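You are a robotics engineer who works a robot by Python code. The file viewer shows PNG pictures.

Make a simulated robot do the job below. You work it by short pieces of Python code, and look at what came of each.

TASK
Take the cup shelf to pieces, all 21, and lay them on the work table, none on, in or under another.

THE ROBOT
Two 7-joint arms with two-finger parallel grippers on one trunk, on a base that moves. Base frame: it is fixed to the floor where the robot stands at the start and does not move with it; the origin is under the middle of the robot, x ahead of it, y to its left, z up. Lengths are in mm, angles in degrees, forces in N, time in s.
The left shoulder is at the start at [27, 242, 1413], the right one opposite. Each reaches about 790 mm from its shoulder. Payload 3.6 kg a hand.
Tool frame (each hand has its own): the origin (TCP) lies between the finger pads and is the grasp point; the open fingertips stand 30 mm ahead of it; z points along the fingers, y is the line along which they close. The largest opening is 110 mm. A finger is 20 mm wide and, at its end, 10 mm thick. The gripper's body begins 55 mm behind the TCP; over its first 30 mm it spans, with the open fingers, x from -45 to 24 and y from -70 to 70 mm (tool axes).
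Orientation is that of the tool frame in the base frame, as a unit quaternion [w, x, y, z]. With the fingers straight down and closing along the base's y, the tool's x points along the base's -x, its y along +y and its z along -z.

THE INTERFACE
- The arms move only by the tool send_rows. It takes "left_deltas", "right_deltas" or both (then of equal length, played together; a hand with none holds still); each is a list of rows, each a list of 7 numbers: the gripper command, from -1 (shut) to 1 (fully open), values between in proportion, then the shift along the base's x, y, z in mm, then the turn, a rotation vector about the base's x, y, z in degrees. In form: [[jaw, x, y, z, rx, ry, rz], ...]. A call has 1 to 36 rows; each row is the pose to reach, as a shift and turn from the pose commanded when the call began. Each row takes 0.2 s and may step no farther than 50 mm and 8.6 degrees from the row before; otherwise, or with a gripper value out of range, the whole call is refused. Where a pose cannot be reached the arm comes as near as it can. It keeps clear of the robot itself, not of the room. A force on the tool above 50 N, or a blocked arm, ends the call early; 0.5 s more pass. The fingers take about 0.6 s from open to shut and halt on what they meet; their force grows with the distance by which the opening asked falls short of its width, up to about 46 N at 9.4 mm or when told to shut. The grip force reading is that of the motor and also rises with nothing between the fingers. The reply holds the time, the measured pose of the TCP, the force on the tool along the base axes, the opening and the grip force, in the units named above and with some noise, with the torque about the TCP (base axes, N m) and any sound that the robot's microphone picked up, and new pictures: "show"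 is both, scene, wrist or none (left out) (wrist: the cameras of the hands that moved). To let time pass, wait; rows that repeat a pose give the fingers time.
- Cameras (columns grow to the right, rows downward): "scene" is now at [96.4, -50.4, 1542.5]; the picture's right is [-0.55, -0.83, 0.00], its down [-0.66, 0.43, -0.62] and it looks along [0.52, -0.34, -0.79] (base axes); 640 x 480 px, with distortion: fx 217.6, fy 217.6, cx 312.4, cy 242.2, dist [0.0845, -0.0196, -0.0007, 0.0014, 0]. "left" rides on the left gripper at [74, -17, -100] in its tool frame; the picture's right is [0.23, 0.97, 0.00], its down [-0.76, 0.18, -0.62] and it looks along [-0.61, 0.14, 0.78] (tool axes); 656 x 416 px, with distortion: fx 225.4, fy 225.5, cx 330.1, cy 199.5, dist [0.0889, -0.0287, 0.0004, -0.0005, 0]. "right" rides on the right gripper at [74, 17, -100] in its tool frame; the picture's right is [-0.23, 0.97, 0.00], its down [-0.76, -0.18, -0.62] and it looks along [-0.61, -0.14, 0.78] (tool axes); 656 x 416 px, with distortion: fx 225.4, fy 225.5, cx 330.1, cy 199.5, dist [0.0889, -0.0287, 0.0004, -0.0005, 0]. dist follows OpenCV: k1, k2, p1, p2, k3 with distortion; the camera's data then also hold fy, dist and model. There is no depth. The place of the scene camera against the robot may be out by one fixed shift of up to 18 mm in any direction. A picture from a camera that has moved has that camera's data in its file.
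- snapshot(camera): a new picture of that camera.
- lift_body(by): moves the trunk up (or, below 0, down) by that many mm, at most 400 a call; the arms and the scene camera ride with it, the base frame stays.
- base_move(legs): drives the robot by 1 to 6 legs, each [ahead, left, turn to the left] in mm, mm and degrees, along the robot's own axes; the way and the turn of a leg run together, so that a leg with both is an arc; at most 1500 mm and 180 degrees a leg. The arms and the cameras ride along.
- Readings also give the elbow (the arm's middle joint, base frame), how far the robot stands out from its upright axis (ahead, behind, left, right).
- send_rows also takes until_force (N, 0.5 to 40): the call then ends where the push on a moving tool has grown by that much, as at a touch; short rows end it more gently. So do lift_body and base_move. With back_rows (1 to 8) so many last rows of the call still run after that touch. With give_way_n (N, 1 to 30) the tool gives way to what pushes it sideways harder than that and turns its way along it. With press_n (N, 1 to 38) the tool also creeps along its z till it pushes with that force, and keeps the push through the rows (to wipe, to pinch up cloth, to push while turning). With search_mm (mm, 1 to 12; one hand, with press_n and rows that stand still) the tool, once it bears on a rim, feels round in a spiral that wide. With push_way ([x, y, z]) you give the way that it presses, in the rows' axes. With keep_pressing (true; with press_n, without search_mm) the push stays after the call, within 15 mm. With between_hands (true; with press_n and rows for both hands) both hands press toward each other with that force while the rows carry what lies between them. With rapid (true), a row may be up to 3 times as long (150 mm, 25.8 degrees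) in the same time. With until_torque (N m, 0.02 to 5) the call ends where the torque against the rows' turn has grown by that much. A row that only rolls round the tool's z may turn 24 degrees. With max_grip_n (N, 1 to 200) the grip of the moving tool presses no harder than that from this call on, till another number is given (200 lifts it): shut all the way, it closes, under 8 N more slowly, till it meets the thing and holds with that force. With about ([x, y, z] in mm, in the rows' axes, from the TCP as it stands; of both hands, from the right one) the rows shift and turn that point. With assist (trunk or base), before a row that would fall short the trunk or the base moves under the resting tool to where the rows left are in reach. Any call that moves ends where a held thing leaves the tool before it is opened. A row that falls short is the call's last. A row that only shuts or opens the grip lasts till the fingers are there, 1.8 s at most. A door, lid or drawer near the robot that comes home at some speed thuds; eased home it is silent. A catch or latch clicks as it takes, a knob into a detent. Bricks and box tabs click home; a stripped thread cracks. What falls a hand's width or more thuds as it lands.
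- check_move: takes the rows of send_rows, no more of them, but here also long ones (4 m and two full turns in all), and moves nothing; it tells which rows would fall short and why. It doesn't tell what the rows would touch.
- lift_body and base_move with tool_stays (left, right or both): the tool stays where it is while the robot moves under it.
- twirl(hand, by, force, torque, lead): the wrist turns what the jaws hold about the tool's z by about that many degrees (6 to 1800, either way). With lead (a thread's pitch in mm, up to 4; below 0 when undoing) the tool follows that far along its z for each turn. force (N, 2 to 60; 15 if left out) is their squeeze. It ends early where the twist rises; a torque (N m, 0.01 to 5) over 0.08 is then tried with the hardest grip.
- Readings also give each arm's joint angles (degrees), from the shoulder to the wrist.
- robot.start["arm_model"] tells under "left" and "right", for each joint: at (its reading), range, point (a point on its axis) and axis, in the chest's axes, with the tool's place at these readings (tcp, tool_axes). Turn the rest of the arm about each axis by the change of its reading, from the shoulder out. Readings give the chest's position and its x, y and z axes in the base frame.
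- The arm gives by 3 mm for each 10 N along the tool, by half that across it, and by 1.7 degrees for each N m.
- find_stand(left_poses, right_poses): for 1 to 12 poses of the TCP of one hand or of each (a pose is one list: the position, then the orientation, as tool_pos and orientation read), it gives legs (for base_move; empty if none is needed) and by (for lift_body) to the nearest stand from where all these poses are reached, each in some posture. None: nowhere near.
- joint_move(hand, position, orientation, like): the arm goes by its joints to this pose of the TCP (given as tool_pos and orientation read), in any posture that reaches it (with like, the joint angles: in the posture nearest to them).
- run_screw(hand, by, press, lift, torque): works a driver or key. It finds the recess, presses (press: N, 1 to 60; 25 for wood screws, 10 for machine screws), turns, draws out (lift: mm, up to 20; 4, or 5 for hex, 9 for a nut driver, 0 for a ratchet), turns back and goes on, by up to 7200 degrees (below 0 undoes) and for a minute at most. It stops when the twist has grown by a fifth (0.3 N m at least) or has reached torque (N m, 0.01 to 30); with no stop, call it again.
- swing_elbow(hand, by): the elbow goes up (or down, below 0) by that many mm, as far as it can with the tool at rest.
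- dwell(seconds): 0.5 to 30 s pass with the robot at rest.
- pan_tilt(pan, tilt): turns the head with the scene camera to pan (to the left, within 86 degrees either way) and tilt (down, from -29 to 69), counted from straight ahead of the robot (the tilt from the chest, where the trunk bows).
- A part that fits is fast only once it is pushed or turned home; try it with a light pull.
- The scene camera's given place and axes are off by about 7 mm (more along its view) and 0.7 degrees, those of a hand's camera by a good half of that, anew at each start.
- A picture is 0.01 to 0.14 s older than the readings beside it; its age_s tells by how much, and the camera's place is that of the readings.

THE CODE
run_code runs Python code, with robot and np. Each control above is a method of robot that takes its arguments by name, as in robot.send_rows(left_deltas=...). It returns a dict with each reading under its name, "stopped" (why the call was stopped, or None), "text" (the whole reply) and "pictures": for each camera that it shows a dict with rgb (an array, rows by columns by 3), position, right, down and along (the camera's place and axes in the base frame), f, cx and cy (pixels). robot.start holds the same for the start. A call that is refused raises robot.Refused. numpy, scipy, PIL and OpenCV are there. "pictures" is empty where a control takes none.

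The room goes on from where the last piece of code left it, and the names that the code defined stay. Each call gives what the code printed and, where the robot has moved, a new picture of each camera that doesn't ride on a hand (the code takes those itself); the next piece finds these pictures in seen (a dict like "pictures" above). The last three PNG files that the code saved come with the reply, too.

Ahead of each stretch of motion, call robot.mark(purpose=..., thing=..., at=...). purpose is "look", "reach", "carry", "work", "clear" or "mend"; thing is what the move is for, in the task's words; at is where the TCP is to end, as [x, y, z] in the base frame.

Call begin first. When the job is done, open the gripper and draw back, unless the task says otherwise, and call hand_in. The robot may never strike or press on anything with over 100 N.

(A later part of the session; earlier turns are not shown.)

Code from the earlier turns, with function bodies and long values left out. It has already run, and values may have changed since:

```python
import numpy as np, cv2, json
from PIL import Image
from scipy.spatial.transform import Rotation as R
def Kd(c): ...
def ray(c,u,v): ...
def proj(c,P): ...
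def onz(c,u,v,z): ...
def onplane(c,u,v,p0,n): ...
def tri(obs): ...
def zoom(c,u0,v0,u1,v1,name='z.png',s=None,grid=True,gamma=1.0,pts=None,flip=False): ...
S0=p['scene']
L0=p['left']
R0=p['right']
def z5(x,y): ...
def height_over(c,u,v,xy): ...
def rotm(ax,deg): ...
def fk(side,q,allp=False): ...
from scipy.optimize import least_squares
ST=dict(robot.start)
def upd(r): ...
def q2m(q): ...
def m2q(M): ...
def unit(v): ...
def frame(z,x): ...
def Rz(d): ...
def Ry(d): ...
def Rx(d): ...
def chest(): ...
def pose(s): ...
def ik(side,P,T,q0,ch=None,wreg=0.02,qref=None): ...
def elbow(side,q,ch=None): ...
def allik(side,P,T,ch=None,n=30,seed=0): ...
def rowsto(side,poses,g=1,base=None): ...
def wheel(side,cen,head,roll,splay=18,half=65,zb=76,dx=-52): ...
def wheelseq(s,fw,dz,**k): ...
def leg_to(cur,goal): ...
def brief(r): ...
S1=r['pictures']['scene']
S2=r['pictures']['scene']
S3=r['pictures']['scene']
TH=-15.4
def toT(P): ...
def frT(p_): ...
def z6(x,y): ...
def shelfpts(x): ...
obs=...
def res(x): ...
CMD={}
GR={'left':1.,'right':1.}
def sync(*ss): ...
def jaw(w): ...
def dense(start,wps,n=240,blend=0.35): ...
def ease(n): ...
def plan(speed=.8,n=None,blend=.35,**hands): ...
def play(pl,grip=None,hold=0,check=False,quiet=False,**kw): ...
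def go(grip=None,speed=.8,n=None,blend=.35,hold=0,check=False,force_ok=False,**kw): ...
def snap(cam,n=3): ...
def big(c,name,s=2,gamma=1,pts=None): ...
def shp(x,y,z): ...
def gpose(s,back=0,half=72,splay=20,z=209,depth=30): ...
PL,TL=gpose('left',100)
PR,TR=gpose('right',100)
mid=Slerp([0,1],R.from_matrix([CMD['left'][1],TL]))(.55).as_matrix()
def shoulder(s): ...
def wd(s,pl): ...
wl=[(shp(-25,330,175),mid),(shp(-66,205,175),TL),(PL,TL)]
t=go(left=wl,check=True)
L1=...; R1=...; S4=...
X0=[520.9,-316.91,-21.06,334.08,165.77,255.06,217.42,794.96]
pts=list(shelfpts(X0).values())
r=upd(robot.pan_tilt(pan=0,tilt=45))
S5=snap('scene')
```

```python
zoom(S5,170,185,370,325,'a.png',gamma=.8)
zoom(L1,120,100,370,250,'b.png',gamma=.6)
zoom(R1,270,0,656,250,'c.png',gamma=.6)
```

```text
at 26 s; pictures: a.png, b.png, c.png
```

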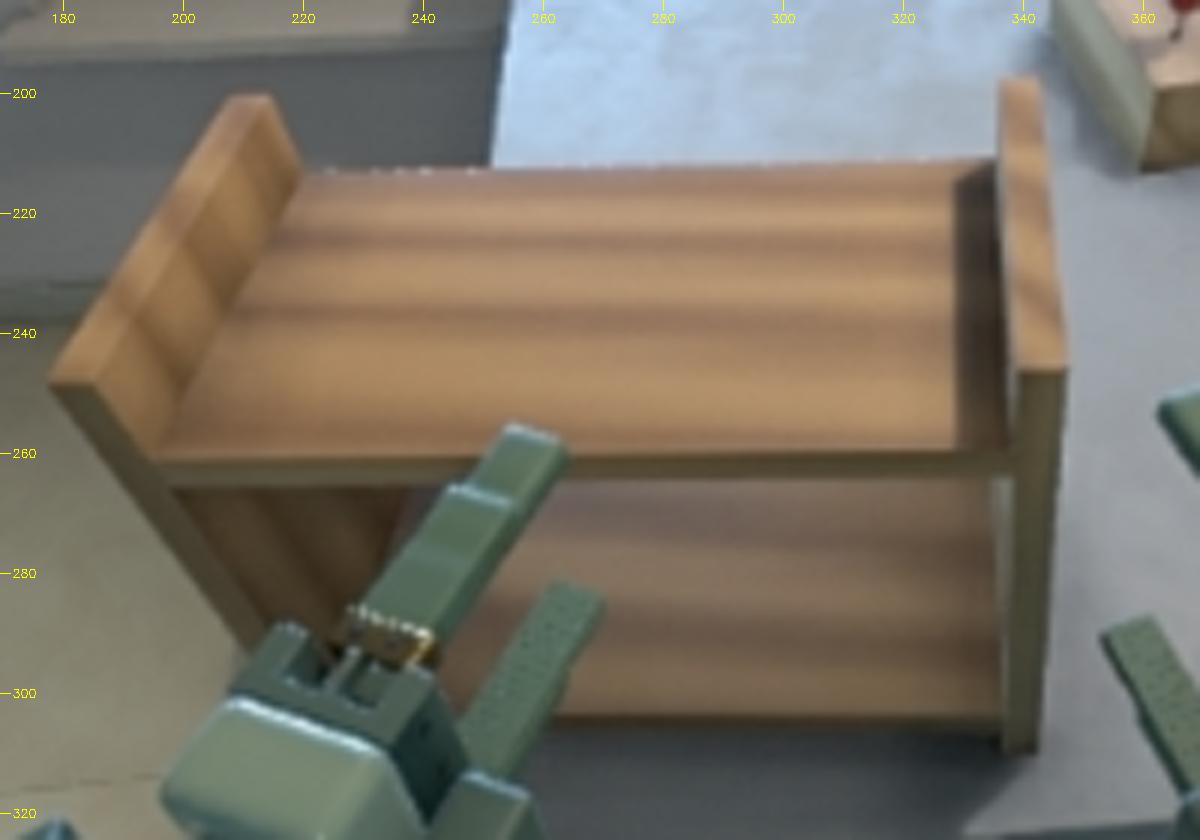

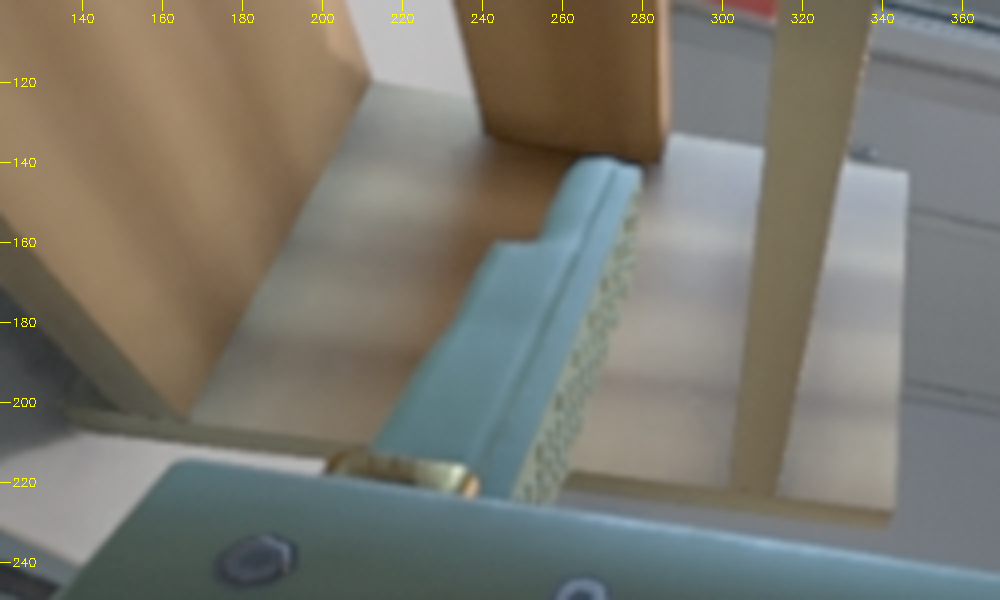

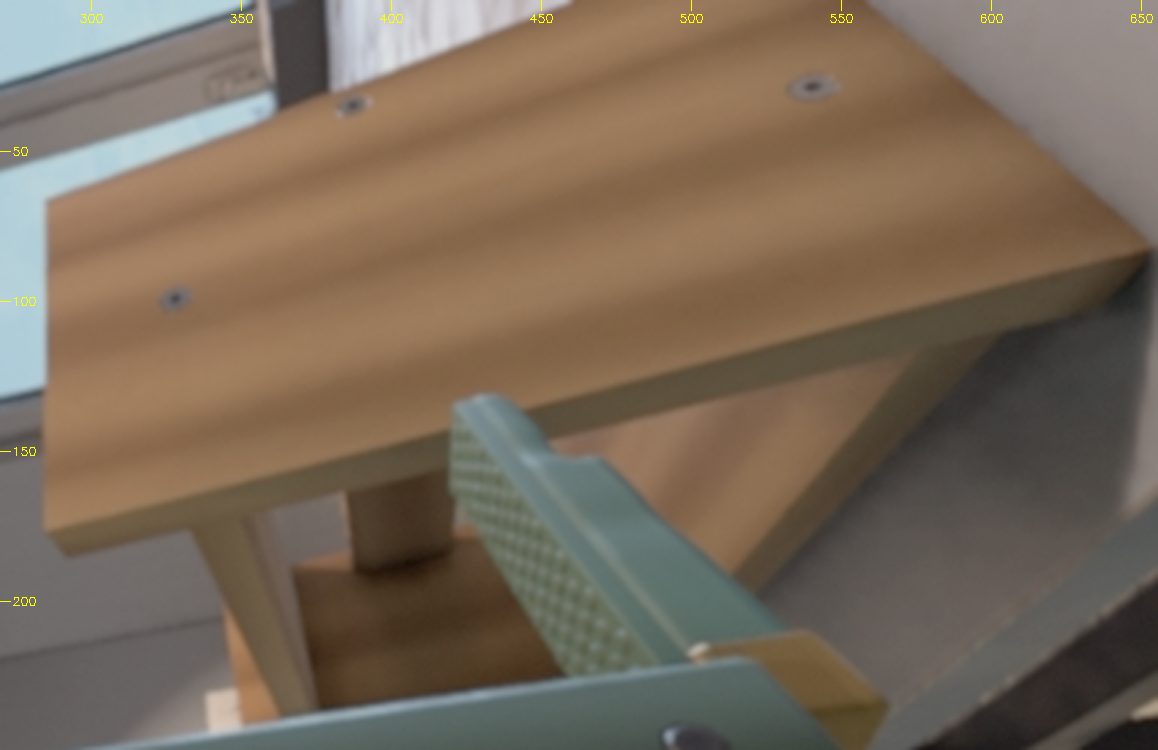

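```python
for c,n in((S0,'scene'),(S1,'scene'),(S2,'scene'),(S4,'scene'),(S5,'scene'),(L0,'left'),(R0,'right')): c['cam']=n
CAL={n:np.zeros(6) for n in('scene','left','right')}
def cc(c,cal=None):
    k=(cal or CAL)[c['cam']]; M=np.stack([unit(c['right']),unit(c['down']),unit(c['along'])],1)
    U,_,Vt=np.linalg.svd(M);M=U@Vt
    d=dict(c); d['position']=np.array(c['position'])+M@k[:3]; M=M@R.from_rotvec(np.radians(k[3:])).as_matrix()
    d['right'],d['down'],d['along']=M.T; return d
DIM0=dict(W=334,D=166,H=255,t=16,zt=217,zb=35,r0=80,r1=165)
def mp(expr,dim): return np.array(eval(expr,{},dim),float)
def zz(u0,v0,s): return lambda x,y:(u0+x/s-.5,v0+y/s-.5)
OBS=[]  # (camera, epoch, expr, uv)
names=dict(LFB='0,W/2,0',RFB='0,-W/2,0',LFT='0,W/2,H',RFT='0,-W/2,H',LBT='D,W/2,H',RBT='D,-W/2,H',LFb='0,W/2-t,zt',RFb='0,-W/2+t,zt')
for c,n,uv in obs: OBS.append((c,'e0',names[n],uv))
f=zz(170,185,6)
for e,xy in [('0,W/2,H',(48,385)),('0,W/2-t,H',(97,385)),('D,W/2,H',(228,96)),('D,W/2-t,H',(268,95)),('0,-W/2,H',(1068,371)),('0,-W/2+t,H',(1017,372)),('D,-W/2,H',(1039,77)),('D,-W/2+t,H',(999,78)),
  ('0,W/2-t,zt',(157,461)),('0,W/2-t,zt-t',(176,487)),('0,-W/2+t,zt',(1012,450)),('0,-W/2+t,zt-t',(1011,476)),('0,-W/2,0',(1038,753)),('0,-W/2+t,0',(1002,753)),('0,-W/2+t,zb',(1003,715)),('D,W/2-t,zt',(302,172))]: OBS.append((S5,'e1',e,f(*xy)))
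f=zz(120,100,4)
for e,xy in [('D,-W/2+t,H',(909,172)),('0,-W/2+t,H',(896,510)),('0,-W/2+t,zt',(775,497)),('0,-W/2+t,zt-t',(727,491)),('0,-W/2+t,zb',(188,421)),('D,-W/2+t,zb',(371,81)),('D-t,-W/2+t,r0',(485,133)),('D-t,-W/2+t,r1',(661,163))]: OBS.append((L1,'e1',e,f(*xy)))
f=zz(270,0,3)
for e,xy in [('D,-W/2,H',(47,200)),('0,-W/2,H',(44,533)),('0,-W/2+t,H',(68,557)),('0,-W/2,0',(1153,246)),('0,-W/2+t,zt',(190,529)),('0,-W/2+t,zt-t',(243,516)),('0,-W/2+t,zb',(922,349)),('D-t,W/2-t,r1',(357,572)),('D-t,W/2-t,r0',(453,550))]: OBS.append((R1,'e1',e,f(*xy)))
POSE={'e0':np.array([521,-317,795,0,0,-21.]),'e1':np.array([553,-233,790,-2,0,-21.])}
def pm(x): return x[:3],R.from_rotvec(np.radians(x[3:])).as_matrix()
DIM=dict(DIM0)
def bundle(eps=None,verbose=True,extra=None):
    eps=eps or list(POSE); dk=list(DIM); ck=list(CAL)
    x0=np.r_[np.concatenate([CAL[k] for k in ck]),[DIM[k] for k in dk],np.concatenate([POSE[e] for e in eps])]
    def un(x):
        cal={k:x[6*i:6*i+6] for i,k in enumerate(ck)}; dim=dict(zip(dk,x[18:18+len(dk)])); o=18+len(dk)
        return cal,dim,{e:x[o+6*i:o+6*i+6] for i,e in enumerate(eps)}
    O=[o for o in OBS if o[1] in eps or o[1] is None]
    def f(x):
        cal,dim,po=un(x); r=[]; cache={}
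        for c,e,ex,uv in O:
            if id(c) not in cache: cache[id(c)]=cc(c,cal)
            if e is None: P=np.array(ex)
            else:
                o,M=pm(po[e]); P=o+M@mp(ex,dim)
            r+=list((proj(cache[id(c)],P)[0]-np.array(uv))/.6)
        for k in ck: r+=list(cal[k]/(np.array([6,6,8,.5,.5,.5]) if k=='scene' else np.array([2.5,2.5,3,.3,.3,.3])))
        for k in dk: r.append((dim[k]-DIM0[k])/20)
        if extra: r+=list(extra(cal,dim,po))
        return np.array(r)
    s=least_squares(f,x0,loss='soft_l1',x_scale='jac'); cal,dim,po=un(s.x); CAL.update(cal);DIM.update(dim);POSE.update(po)
    if verbose:
        print({k:v.round(2).tolist() for k,v in cal.items()});print({k:round(v,1) for k,v in dim.items()});print({k:v.round(2).tolist() for k,v in po.items()})
        e=np.linalg.norm(s.fun[:2*len(O)].reshape(-1,2),axis=1)*.6; print('rms',np.sqrt((e**2).mean()).round(2),[(O[i][0]['cam'],O[i][1],str(O[i][2]),e[i].round(1)) for i in np.argsort(-e)[:6]])
bundle(extra=lambda cal,dim,po:po['e0'][3:5]/.1)
o,M=pm(POSE['e1'])
for xy in[(175,298),(353,105),(813,87)]:
    P=onplane(cc(R1),*f(*xy),o+M@mp('0,-W/2,0',DIM),M[:,1]);print(M.T@(P-o))
a=R1['rgb'];t=[cv2.resize(a[v-10:v+10,u-14:u+14],None,fx=14,fy=14,interpolation=cv2.INTER_CUBIC) for u,v in[(328,99),(387,35),(541,29)]]
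Image.fromarray((255*(np.hstack(t)/255.)**.6).astype(np.uint8)).save('a.png')
```

```text
{'scene': [-4.1, 4.06, 6.43, -0.54, -0.16, -0.38], 'left': [-1.31, 1.63, -5.55, -0.09, -0.36, 0.47], 'right': [0.23, -1.32, -1.28, -0.39, -0.08, -0.08]}
{'W': np.float64(326.5), 'D': np.float64(158.3), 'H': np.float64(248.0), 't': np.float64(16.1), 'zt': np.float64(209.1), 'zb': np.float64(33.0), 'r0': np.float64(78.7), 'r1': np.float64(146.7)}
{'e0': [515.52, -310.27, 800.48, -0.03, 0.0, -20.62], 'e1': [545.39, -238.9, 790.84, -3.47, 0.58, -22.77]}
rms 0.52 [('scene', 'e0', '0,W/2,H', np.float64(1.5)), ('right', 'e1', '0,-W/2,H', np.float64(1.3)), ('left', 'e1', 'D,-W/2+t,zb', np.float64(0.9)), ('scene', 'e1', '0,W/2-t,zt', np.float64(0.9)), ('scene', 'e1', '0,W/2-t,zt-t', np.float64(0.8)), ('right', 'e0', '0,-W/2,0', np.float64(0.8))]
[  80.14 -163.26  202.01]
[ 148.26 -163.26  131.03]
[  79.66 -163.26   25.26]
at 26 s; pictures: a.png
```

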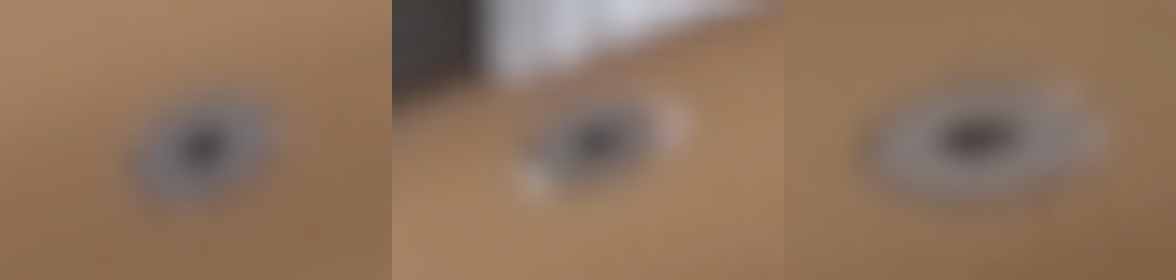

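```python
S3['cam']='scene'
print('room corner',toT(onz(cc(S3),336,356,0)),toT(onz(cc(S4),297,166,0)))
for z in(700,750,800,900):
    print(z,[toT(onz(cc(S4),*uv,z)).round(0)[:2].tolist() for uv in[(492,126),(486,190),(622,243),(639,250),(639,150)]], toT(onz(cc(S3),625,478,z)).round(0))
zoom(S4,440,60,640,300,'a.png',gamma=.6)
zoom(S1,520,60,640,260,'b.png',gamma=.6)
```

```text
room corner [ 1247.6  -1926.21     0.  ] [ 1221.31 -1862.9      0.  ]
700 [[-556.0, -1954.0], [-560.0, -934.0], [-998.0, -749.0], [-1039.0, -731.0], [-1319.0, -1852.0]] [-551. -810.  700.]
750 [[-535.0, -1773.0], [-538.0, -832.0], [-943.0, -661.0], [-981.0, -645.0], [-1239.0, -1678.0]] [-531. -730.  750.]
800 [[-514.0, -1591.0], [-517.0, -730.0], [-888.0, -574.0], [-922.0, -558.0], [-1159.0, -1505.0]] [-512. -650.  800.]
900 [[-472.0, -1229.0], [-475.0, -526.0], [-777.0, -398.0], [-806.0, -386.0], [-999.0, -1158.0]] [-472. -489.  900.]
at 26 s; pictures: a.png, b.png
```

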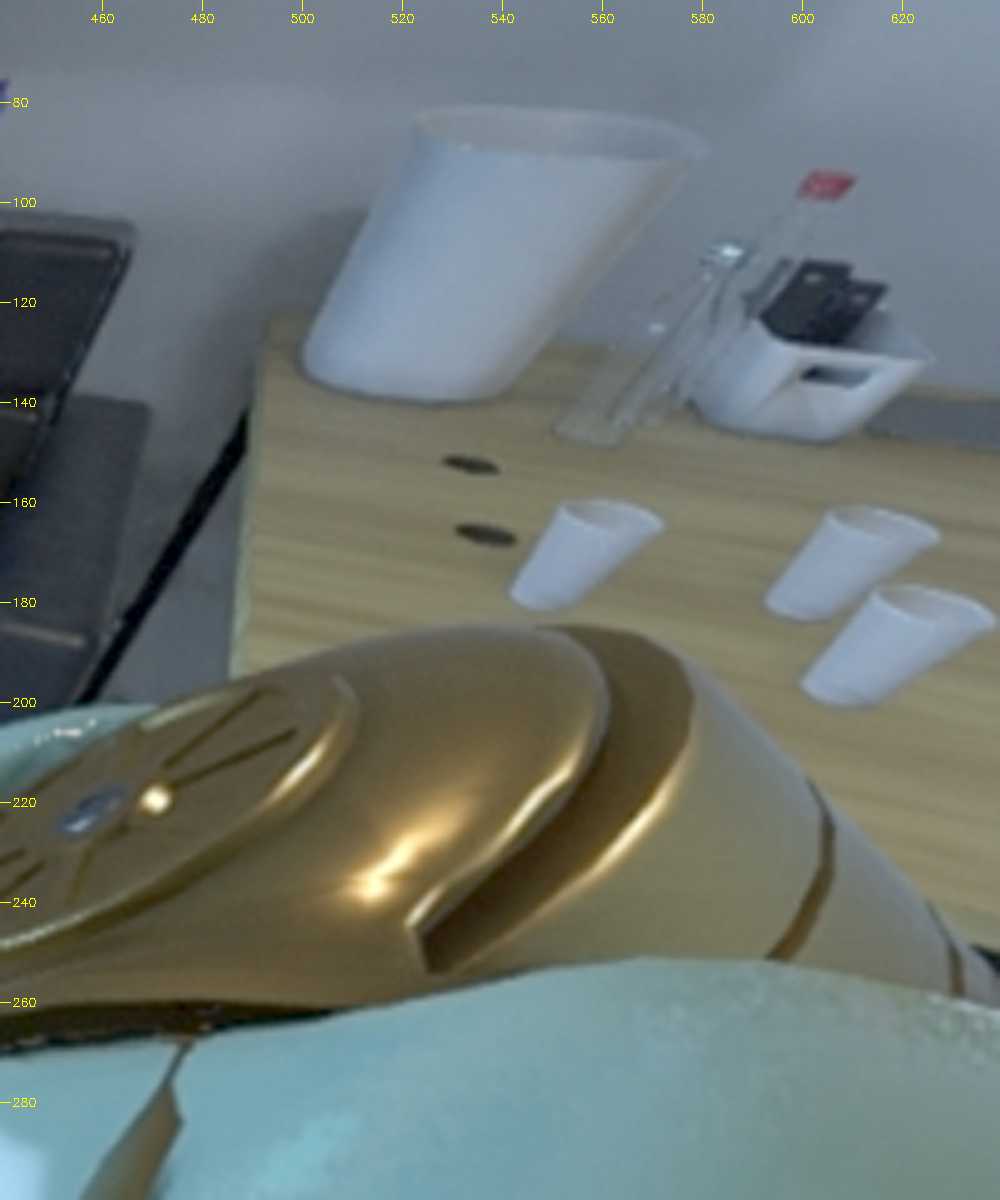

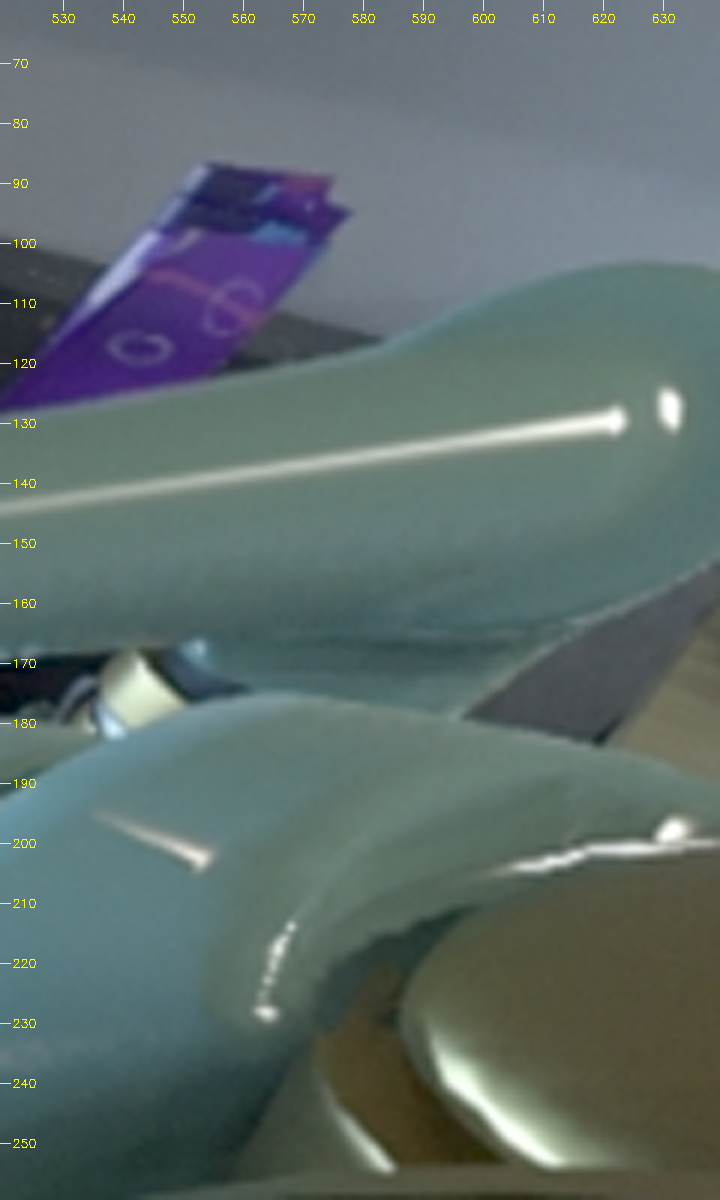

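```python
def gp(s,o,M,back=0,half=72,splay=20,z=201,depth=30):
    sg=1 if s=='left' else -1
    T=M@Rz(-sg*splay)@frame([1,0,0],[0,sg,0]); return o+M@np.array([depth,sg*half,z])-back*T[:,2],T
o1,M1=pm(POSE['e1'])
for s in('left','right'): print(s,M1.T@(CMD[s][0]-o1))
robot.mark(purpose='reach',thing='top board of the cup shelf',at=list(gp('left',o1,M1)[0]))
r=go(left=[gp('left',o1,M1,90),gp('left',o1,M1,0)],right=[gp('right',o1,M1,90),gp('right',o1,M1,0)],grip={'left':jaw(50),'right':jaw(50)},speed=.55)
L2=snap('left');R2=snap('right')
edge=[o1+M1@np.array([0,y,z]) for y in range(-140,141,20) for z in(193,209)]
big(cc(L2),'a.png',pts=edge,gamma=.7);big(cc(R2),'b.png',pts=edge,gamma=.7)
```

```text
left [-58.94   9.75 214.27]
right [ -53.42 -201.28  201.09]
t=28.2 stopped=None
L p=[606.7, -172.9, 986.8] F=[0.2, -0.3, 0.5] M=[-0.03, 0.01, 0.04] w=50.2 g=0.1 q=[64, 57, -101, 124, -36, -67, 47]
R p=[550.4, -305.9, 995.8] F=[0.6, 0.1, 0.2] M=[0.02, 0.03, -0.01] w=49.9 g=0.1 q=[48, 20, -82, 113, -20, -81, 12]
left joints allow a turn about the tool's z of: [250.0, -290.0]
right joints allow a turn about the tool's z of: [170.0, -270.0]
at 28 s; pictures: scene, a.png, b.png
```

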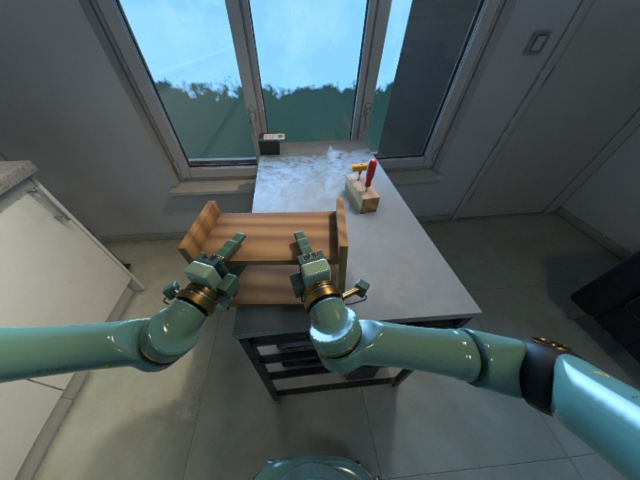

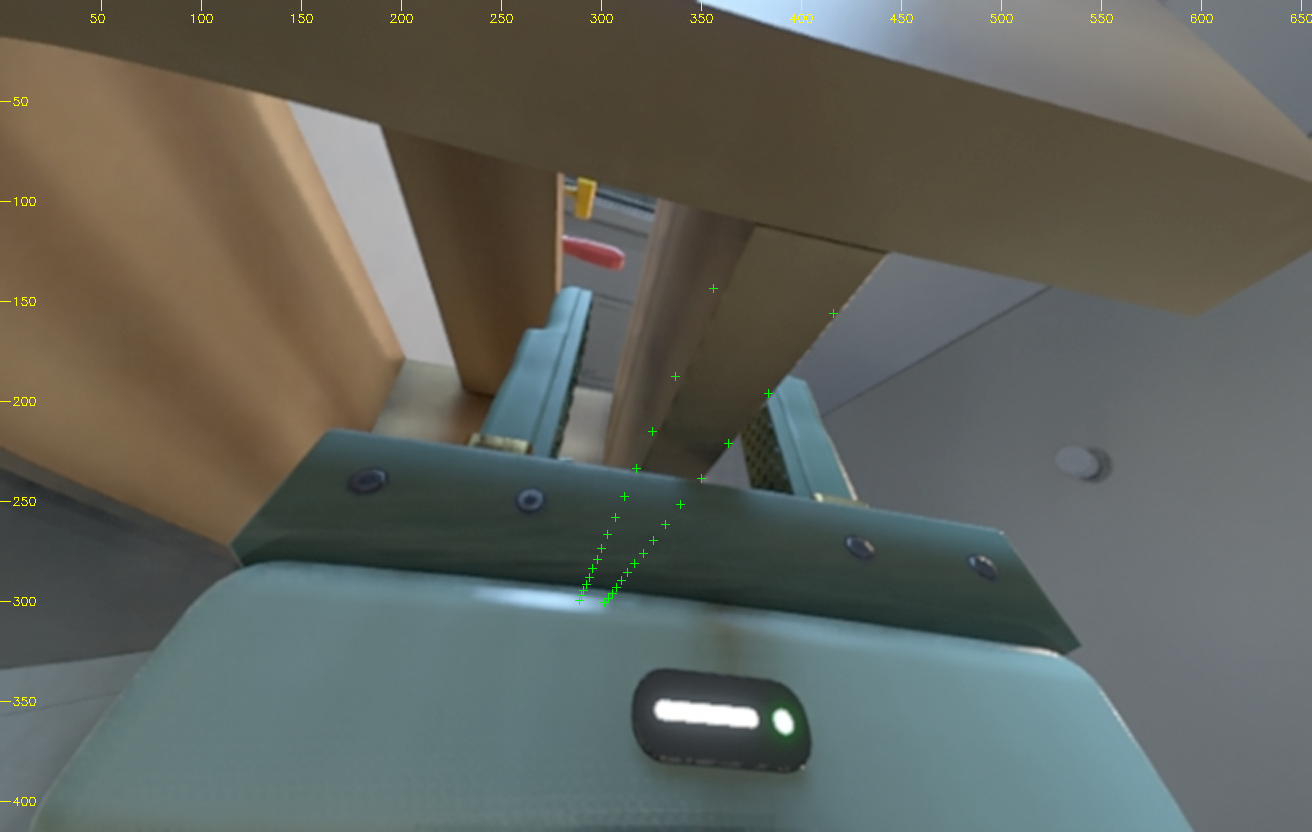

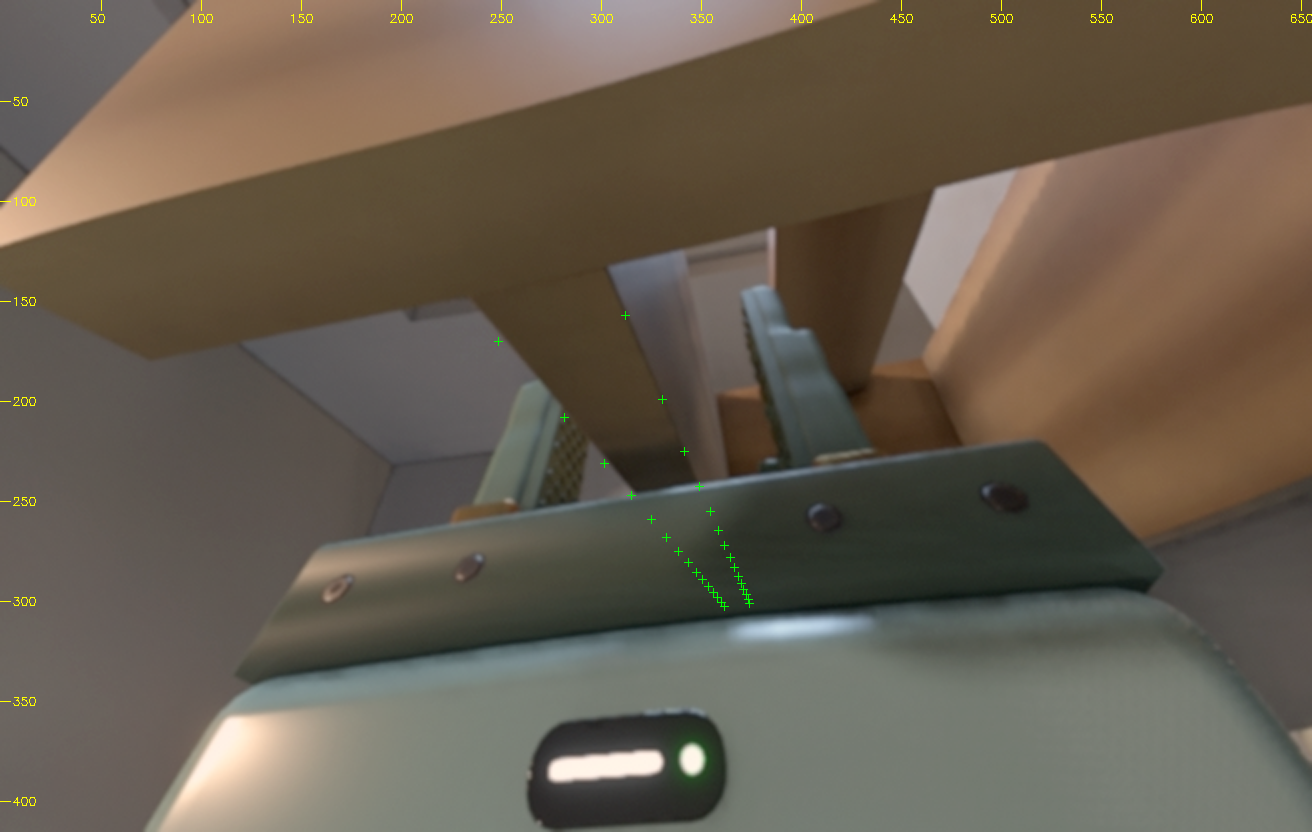

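```python
def rob():
    c,A=chest(); h=np.degrees(np.arctan2(-A[0,1],A[1,1])); b=ST['robot x, y, heading']; return np.array([b[0],b[1],0.]),h
def toR(P): o,h=rob(); return Rz(-h)@(np.array(P)-o)
def frR(p_): o,h=rob(); return Rz(h)@np.array(p_,float)+o
print('base front',[toR(onz(cc(S5),315,456,z)) for z in(200,300,450)])
CEN=np.array([79,0,124.])
def held(c,M): return {s:gp(s,np.array(c)-M@CEN,M) for s in('left','right')}
def seq(items):
    d={'left':[],'right':[]}
    for c,M in items:
        h=held(c,M)
        for s in d: d[s].append(h[s])
    return d
for fw in(460,490,520):
    Hh=Rz(rob()[1]); it=[(o1+M1@CEN+[0,0,55],Hh),(frR([fw,-20,985]),Hh)]
    for roll,z in[(22,1020),(45,1030),(67,1020),(90,985),(90,963),(67,1020),(45,1030),(22,1020),(0,1000),(-22,1020),(-45,1030),(-67,1020),(-90,985),(-90,963)]: it.append((frR([fw,-20,z]),Hh@Rx(roll)))
    d=seq(it); print(fw,robot.check_move(**{s+'_deltas':rowsto(s,d[s],1,CMD[s]) for s in d})['text'])
```

```text
base front [array([199.47,  -9.68, 200.  ]), array([196.89,  -8.68, 300.  ]), array([193.01,  -7.18, 450.  ])]
460 right hand would fall short: row 11, 12, 13, 14, 15, 16 (row 11: joint 4 at its end (1 is at the shoulder); short by 16.0 mm and 13.0 degrees; the last pose is in reach with the trunk moved by 50.0 mm; with assist the robot looks for a place from which the rows are in reach)
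490 every row is in reach
520 every row is in reach
at 28 s; pictures: scene
```

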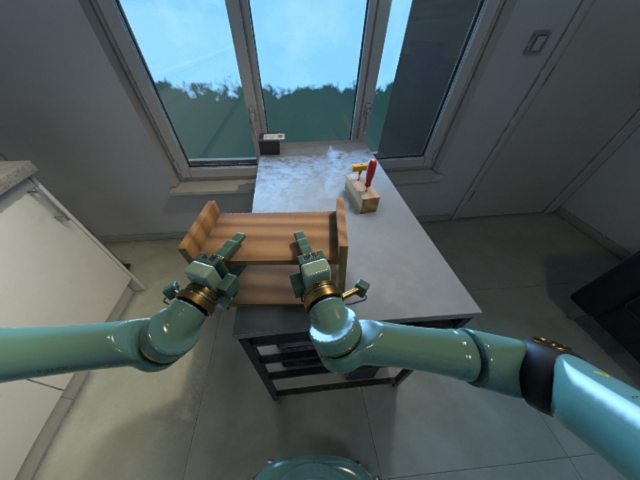

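```python
def grip(hold=1,quiet=False,kw={},**g):
    d={s+'_deltas':[[float(v),0,0,0,0,0,0]]*hold for s,v in g.items()}
    r=upd(robot.send_rows(**d,**kw)); GR.update(g)
    if not quiet: brief(r)
    return r
def plan_obj(cur,wps,sides=('left','right'),speed=.6,blend=.4,n=None):
    c0,M0=cur; rel={s:(M0.T@(CMD[s][0]-c0),M0.T@CMD[s][1]) for s in sides}
    CMD['obj']=cur; pl=plan(speed=speed,blend=blend,n=n,obj=wps)['obj']
    return {s:[(c+M@rel[s][0],M@rel[s][1]) for c,M in pl] for s in sides}
r=grip(left=-1,right=-1)
OBJ=(o1+M1@CEN,M1); Hh=Rz(rob()[1])
robot.mark(purpose='carry',thing='cup shelf',at=list(frT([170,50,960])))
tgt=(OBJ[0]+[0,0,35],Rz(-22.77))
r=play(plan_obj(OBJ,[tgt],speed=.3),hold=2); OBJ=tgt
```

```text
t=29.0 stopped=None
L p=[604.4, -172.3, 987.2] F=[-1.8, -0.1, 6.9] M=[0.08, 0.16, 0.25] w=15.9 g=46.4 q=[64, 58, -101, 124, -37, -67, 47]
R p=[550.6, -304.8, 996.5] F=[0.9, 2.9, 3.2] M=[-0.11, 0.13, -0.24] w=16.0 g=45.9 q=[48, 20, -82, 113, -19, -81, 11]
left joints allow a turn about the tool's z of: [250.0, -290.0]
right joints allow a turn about the tool's z of: [170.0, -270.0]
t=30.5 stopped=None
L p=[604.4, -178.1, 1023.2] F=[-0.7, -0.5, -13.0] M=[0.24, 0.49, -0.32] w=15.9 g=45.9 q=[70, 59, -101, 130, -25, -66, 37]
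R p=[551.4, -310.5, 1022.7] F=[0.8, 0.3, -10.6] M=[0.31, 0.63, 0.2] w=16.0 g=45.8 q=[48, 20, -79, 117, -15, -82, 10]
left joints allow a turn about the tool's z of: [240.0, -280.0]
right joints allow a turn about the tool's z of: [160.0, -270.0]
at 31 s; pictures: scene
```

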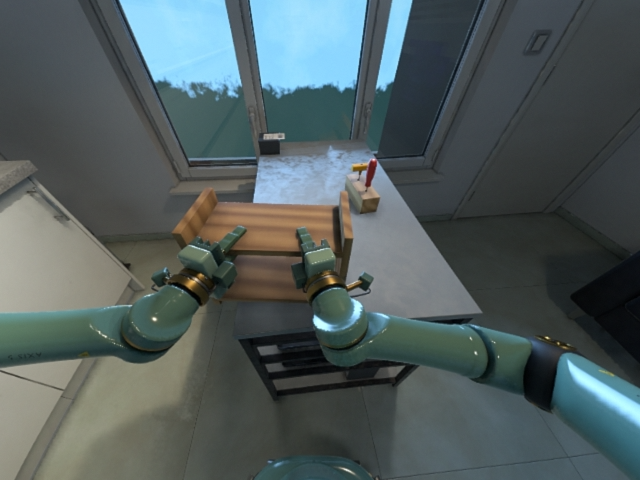

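```python
ZT=800
for c,uvs in[(S0,[(265,281.5),(412,239.5),(323,121.5)]),(S2,[(232,351.5),(484,328),(366,156)]),(S5,[(481,312),(366,140)]),(S4,[(294,255),(97,168)]),(S1,[(343,254.5),(221,139)]),(S3,[(152,362),(261,478)]),(R0,[(295,181.5),(553,188)]),(L0,[(92,22)])]:
    print(c['cam'],[toT(onz(cc(c),*uv,ZT)).round(0)[:2].tolist() for uv in uvs])
tgt=(frR([490,-20,985]),Hh)
r=play(plan_obj(OBJ,[tgt],speed=.45)); OBJ=tgt
```

```text
scene [[-9.0, 633.0], [1.0, 2.0], [1135.0, 6.0]]
scene [[-4.0, 631.0], [1.0, 1.0], [1137.0, -13.0]]
scene [[1.0, 2.0], [1148.0, -6.0]]
scene [[-0.0, -0.0], [1116.0, 2.0]]
scene [[1.0, 3.0], [1154.0, -5.0]]
scene [[1125.0, -5.0], [234.0, -12.0]]
right [[-2.0, -0.0], [-6.0, 630.0]]
left [[-4.0, 635.0]]
t=32.5 stopped=None
L p=[522.1, -263.5, 1059.8] F=[-0.6, -3.4, -12.3] M=[0.27, 0.49, -0.41] w=15.9 g=46.3 q=[64, 37, -94, 137, -5, -96, 26]
R p=[469.3, -397.9, 1059.6] F=[0.8, 3.9, -10.3] M=[0.3, 0.66, 0.51] w=16.0 g=46.1 q=[47, 44, -76, 140, -12, -80, 12]
left joints allow a turn about the tool's z of: [270.0, -240.0]
right joints allow a turn about the tool's z of: [230.0, -260.0]
at 33 s; pictures: scene
```

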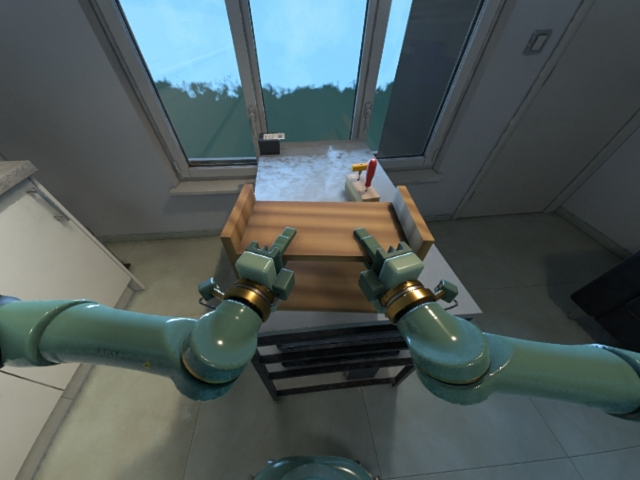

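```python
def ride(fn,**kw):
    """run a base or trunk move and carry my commanded poses along"""
    global OBJ
    before={s:pose(s) for s in('left','right')}; o0,h0=rob()
    r=upd(fn(**kw)); o_,h_=rob(); Mz=Rz(h_-h0); stay=kw.get('tool_stays')
    for s in('left','right'):
        if stay in(s,'both'): continue
        P1,T1=pose(s); P0,T0=before[s]
        CMD[s]=(P1+Mz@(CMD[s][0]-P0),Mz@CMD[s][1])
    brief(r); print(ST['robot x, y, heading'],ST['chest position'],ST['stands out'])
    return r
def objfrom():
    """shelf centre and axes from the two commanded grips"""
    L,Rr=gp('left',-CEN,np.eye(3)),gp('right',-CEN,np.eye(3))
    M=R.from_matrix([CMD['left'][1]@L[1].T,CMD['right'][1]@Rr[1].T]).mean().as_matrix()
    return (CMD['left'][0]+CMD['right'][0])/2-M@(L[0]+Rr[0])/2,M
def baseT(): o,h=rob(); p_=toT(o); return [p_[0],p_[1],h-TH]
def legsT(way):
    cur=baseT(); L=[]
    for g in way: L.append(leg_to(cur,g)); cur=g
    return L
print(baseT())
way=[[-390,60,12],[-265,-275,48],[10,-385,80],[190,-360,90]]
legs=legsT(way);print(np.round(legs))
cur=np.array(baseT())
for l in legs:
    for i in range(10):
        cur[:2]+=Rz(cur[2]+l[2]/20)[:2,:2]@np.array(l[:2])/10;cur[2]+=l[2]/10
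        if i%3==0: print(cur.round(0),'table',np.hypot(max(0,-cur[0]),max(0,-cur[1])).round(0),'other',np.hypot(cur[0]+535,cur[1]+650).round(0))
r=ride(robot.lift_body,by=110)
r=ride(robot.base_move,legs=legs); print(baseT())
OBJ=objfrom(); print(toT(OBJ[0]))
```

```text
[np.float64(-408.2158622526601), np.float64(477.33427470203446), np.float64(-5.719374424530129)]
[[  -5. -419.   18.]
 [ -60. -358.   36.]
 [  22. -299.   32.]
 [  41. -177.   10.]]
[-412.  436.   -4.] table 412.0 other 1093.0
[-416.  310.    1.] table 416.0 other 967.0
[-409.  184.    7.] table 409.0 other 844.0
[-390.   60.   12.] table 390.0 other 725.0
[-387.   24.   16.] table 387.0 other 690.0
[-366.  -83.   26.] table 375.0 other 592.0
[-324. -184.   37.] table 373.0 other 512.0
[-265. -275.   48.] table 382.0 other 462.0
[-241. -293.   51.] table 379.0 other 463.0
[-163. -337.   61.] table 375.0 other 486.0
[ -78. -369.   70.] table 377.0 other 536.0
[  10. -385.   80.] table 385.0 other 606.0
[  28. -384.   81.] table 384.0 other 623.0
[  83. -379.   84.] table 379.0 other 674.0
[ 137. -371.   87.] table 371.0 other 727.0
[ 190. -360.   90.] table 360.0 other 781.0
t=34.4 stopped=None
L p=[521.4, -264.4, 1168.5] F=[0.6, -1.9, -11.4] M=[0.11, 0.51, -0.39] w=15.9 g=46.0 q=[27, 30, -57, 132, -13, -68, -12]
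R p=[470.6, -400.3, 1168.5] F=[0.5, 1.7, -12.0] M=[0.25, 0.67, 0.37] w=16.0 g=46.1 q=[21, 34, -48, 135, -11, -60, -17]
[90.2, -153.4, -20.9] [109.9, -162.9, 1323.2] [476.0, 296.0, 447.0, 474.0]
t=43.7 stopped=None
L p=[510.8, -677.1, 1169.9] F=[-2.8, 1.8, -11.5] M=[-0.86, -0.22, -0.93] w=15.9 g=45.8 q=[27, 29, -57, 132, -14, -67, -12]
R p=[650.0, -714.8, 1170.8] F=[3.2, -1.2, -11.4] M=[-0.37, 0.55, 1.02] w=16.0 g=46.0 q=[21, 34, -48, 135, -12, -61, -17]
[448.6, -1119.3, 74.4] [450.7, -1096.0, 1323.6] [475.0, 316.0, 446.0, 471.0]
[np.float64(193.81658450535363), np.float64(-358.7101637404202), np.float64(89.78357447943)]
[ 209.36  132.29 1095.65]
at 44 s; pictures: scene
```

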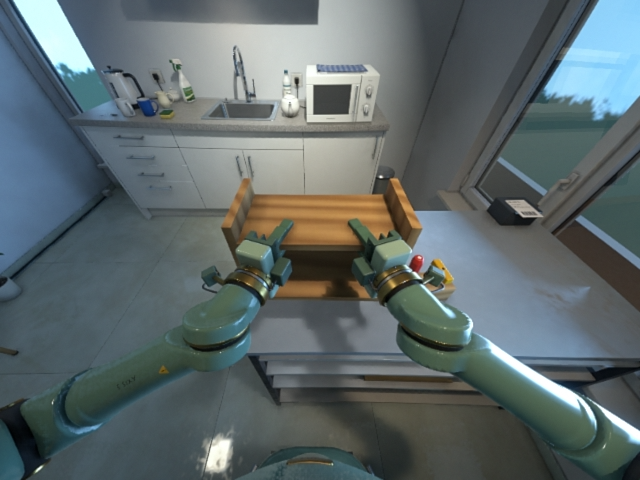

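```python
S6=snap('scene')
tp=[frT([a,0,800]) for a in range(0,1141,114)]+[frT([a,632,800]) for a in(570,800,1140)]
zoom(cc(S6),220,190,640,420,'a.png',pts=tp,gamma=.7)
HT=Rz(TH+90)
for bc in(100,112):
    it=[(frT([210,bc,z]),HT@Rx(roll)) for roll,z in[(22,1075),(45,1050),(67,1020),(90,985),(90,963),(67,1020),(45,1030),(22,1020),(0,1000),(-22,1020),(-45,1030),(-67,1020),(-90,985),(-90,963)]]
    d=seq(it); print(bc,robot.check_move(**{s+'_deltas':rowsto(s,d[s],-1,CMD[s]) for s in d})['text'])
```

```text
100 every row is in reach
112 every row is in reach
at 44 s; pictures: scene, a.png
```

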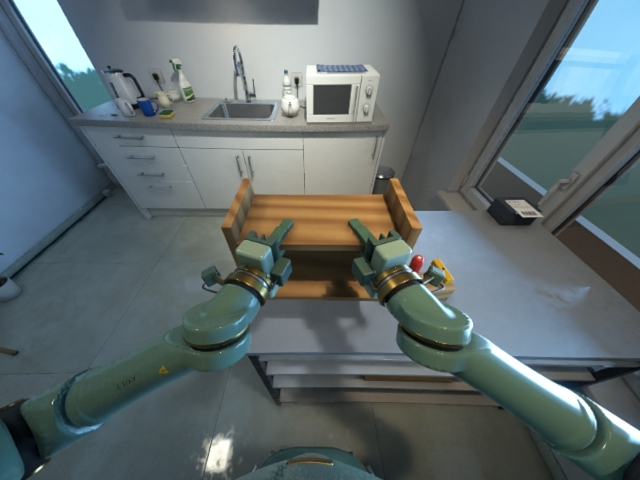

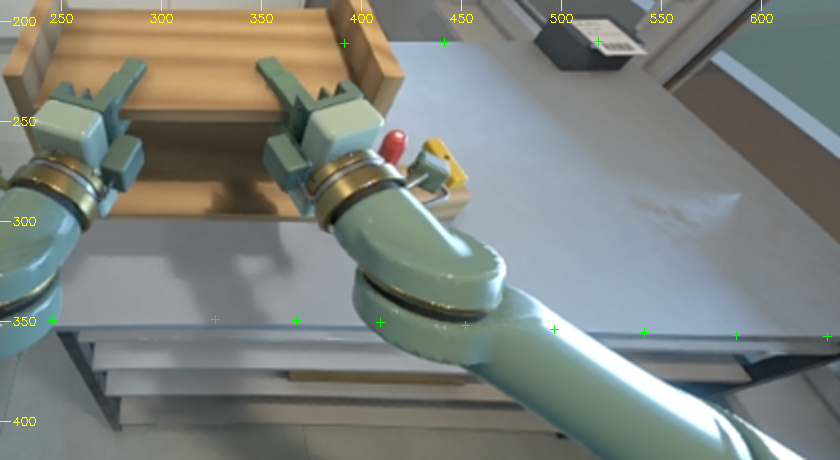

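```python
robot.mark(purpose='carry',thing='cup shelf',at=list(held(frT([210,104,963]),HT@Rx(90))['right'][0]))
it=[(frT([210,b,z]),HT@Rx(roll)) for roll,b,z in[(30,120,1075),(60,110,1035),(90,104,990),(90,104,976)]]
r=play(plan_obj(OBJ,it,speed=.55),hold=2); OBJ=it[-1]
for s in CMD:
    if s!='obj': print(s,pose(s)[0]-CMD[s][0],np.degrees(R.from_matrix(pose(s)[1]@CMD[s][1].T).as_rotvec()))
L3=snap('left');R3=snap('right');big(R3,'b.png',gamma=.7)
```

```text
t=49.2 stopped=None
L p=[647.3, -741.7, 1045.9] F=[-6.4, 8.3, -10.6] M=[-0.92, -0.74, -0.31] w=15.9 g=46.0 q=[39, -4, -84, 96, 5, -117, -60]
R p=[649.9, -747.1, 901.6] F=[4.1, -7.5, -11.6] M=[0.33, -0.06, 0.3] w=16.0 g=45.4 q=[3, 6, -44, 62, -111, -77, 162]
left joints allow a turn about the tool's z of: [170.0, -80.0]
right joints allow a turn about the tool's z of: [10.0, -160.0]
left [-0.21  4.3  -2.01] [-0.32 -0.78  0.14]
right [ 0.8  -2.72 -2.49] [ 0.29 -1.32  0.11]
at 49 s; pictures: scene, b.png
```

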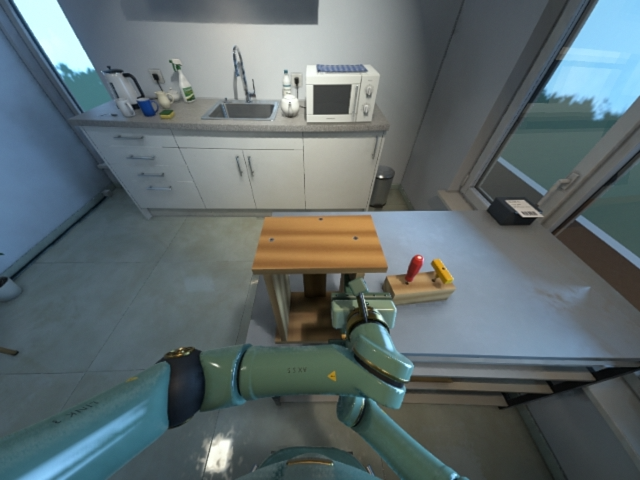

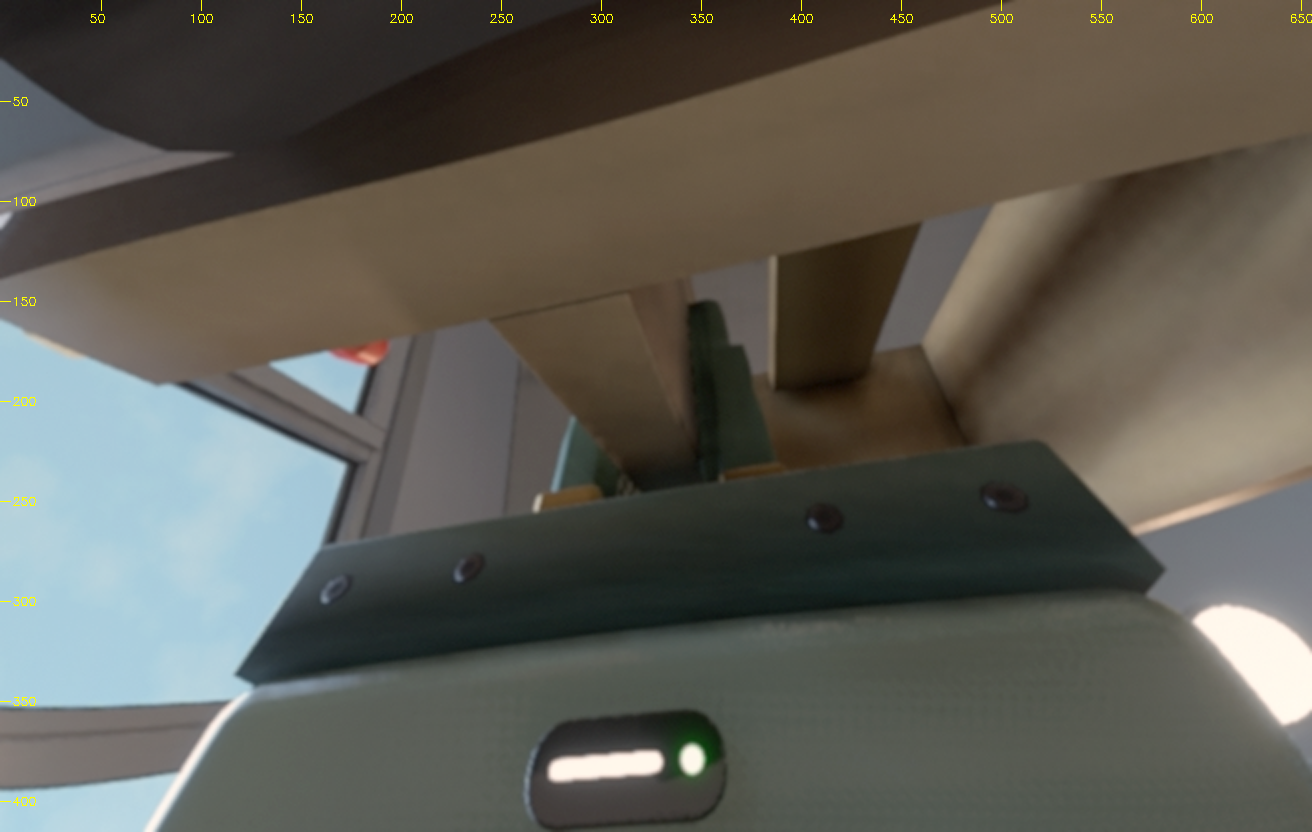

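```python
t=(frT([210,104,964]),HT@Rx(90))
r=play(plan_obj(OBJ,[t],n=5),hold=2); OBJ=t
for s in('left','right'): print(s,pose(s)[0]-CMD[s][0],np.degrees(R.from_matrix(pose(s)[1]@CMD[s][1].T).as_rotvec()))
```

```text
t=50.7 stopped=None
L p=[648.6, -747.7, 1036.6] F=[0.0, -1.1, 4.4] M=[-0.06, -0.2, -0.16] w=15.9 g=45.8 q=[39, -4, -86, 94, 3, -117, -59]
R p=[649.5, -747.6, 893.3] F=[1.2, -3.4, -6.4] M=[0.92, 0.32, 0.17] w=16.0 g=46.1 q=[5, 4, -44, 56, -111, -82, 168]
left joints allow a turn about the tool's z of: [170.0, -80.0]
right joints allow a turn about the tool's z of: [0.0, -160.0]
left [ 1.09 -1.7   0.69] [ 1.56 -0.27  0.18]
right [ 0.4  -3.22  1.21] [ 1.9  -0.61  0.17]
at 51 s; pictures: scene
```

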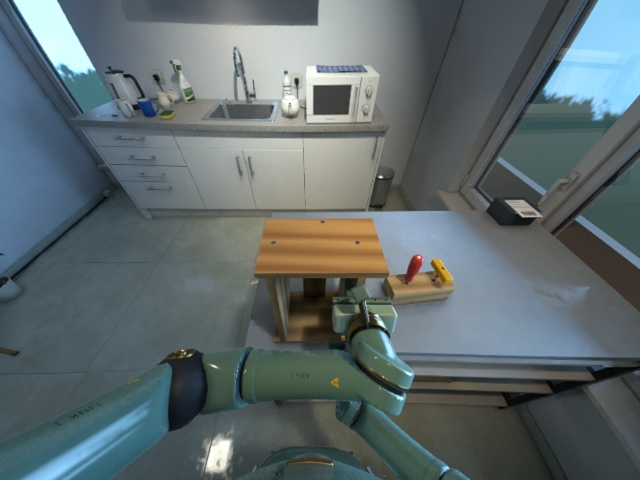

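```python
S7=snap('scene',5);R4=snap('right')
print(toT(R4['position']))
big(R4,'b.png',gamma=.6)
zoom(cc(S7),370,240,470,320,'a.png',gamma=.8)
zoom(cc(S7),240,205,400,365,'c.png',gamma=.8)
```

```text
[270.39 -11.61 787.5 ]
at 51 s; pictures: b.png, a.png, c.png
```

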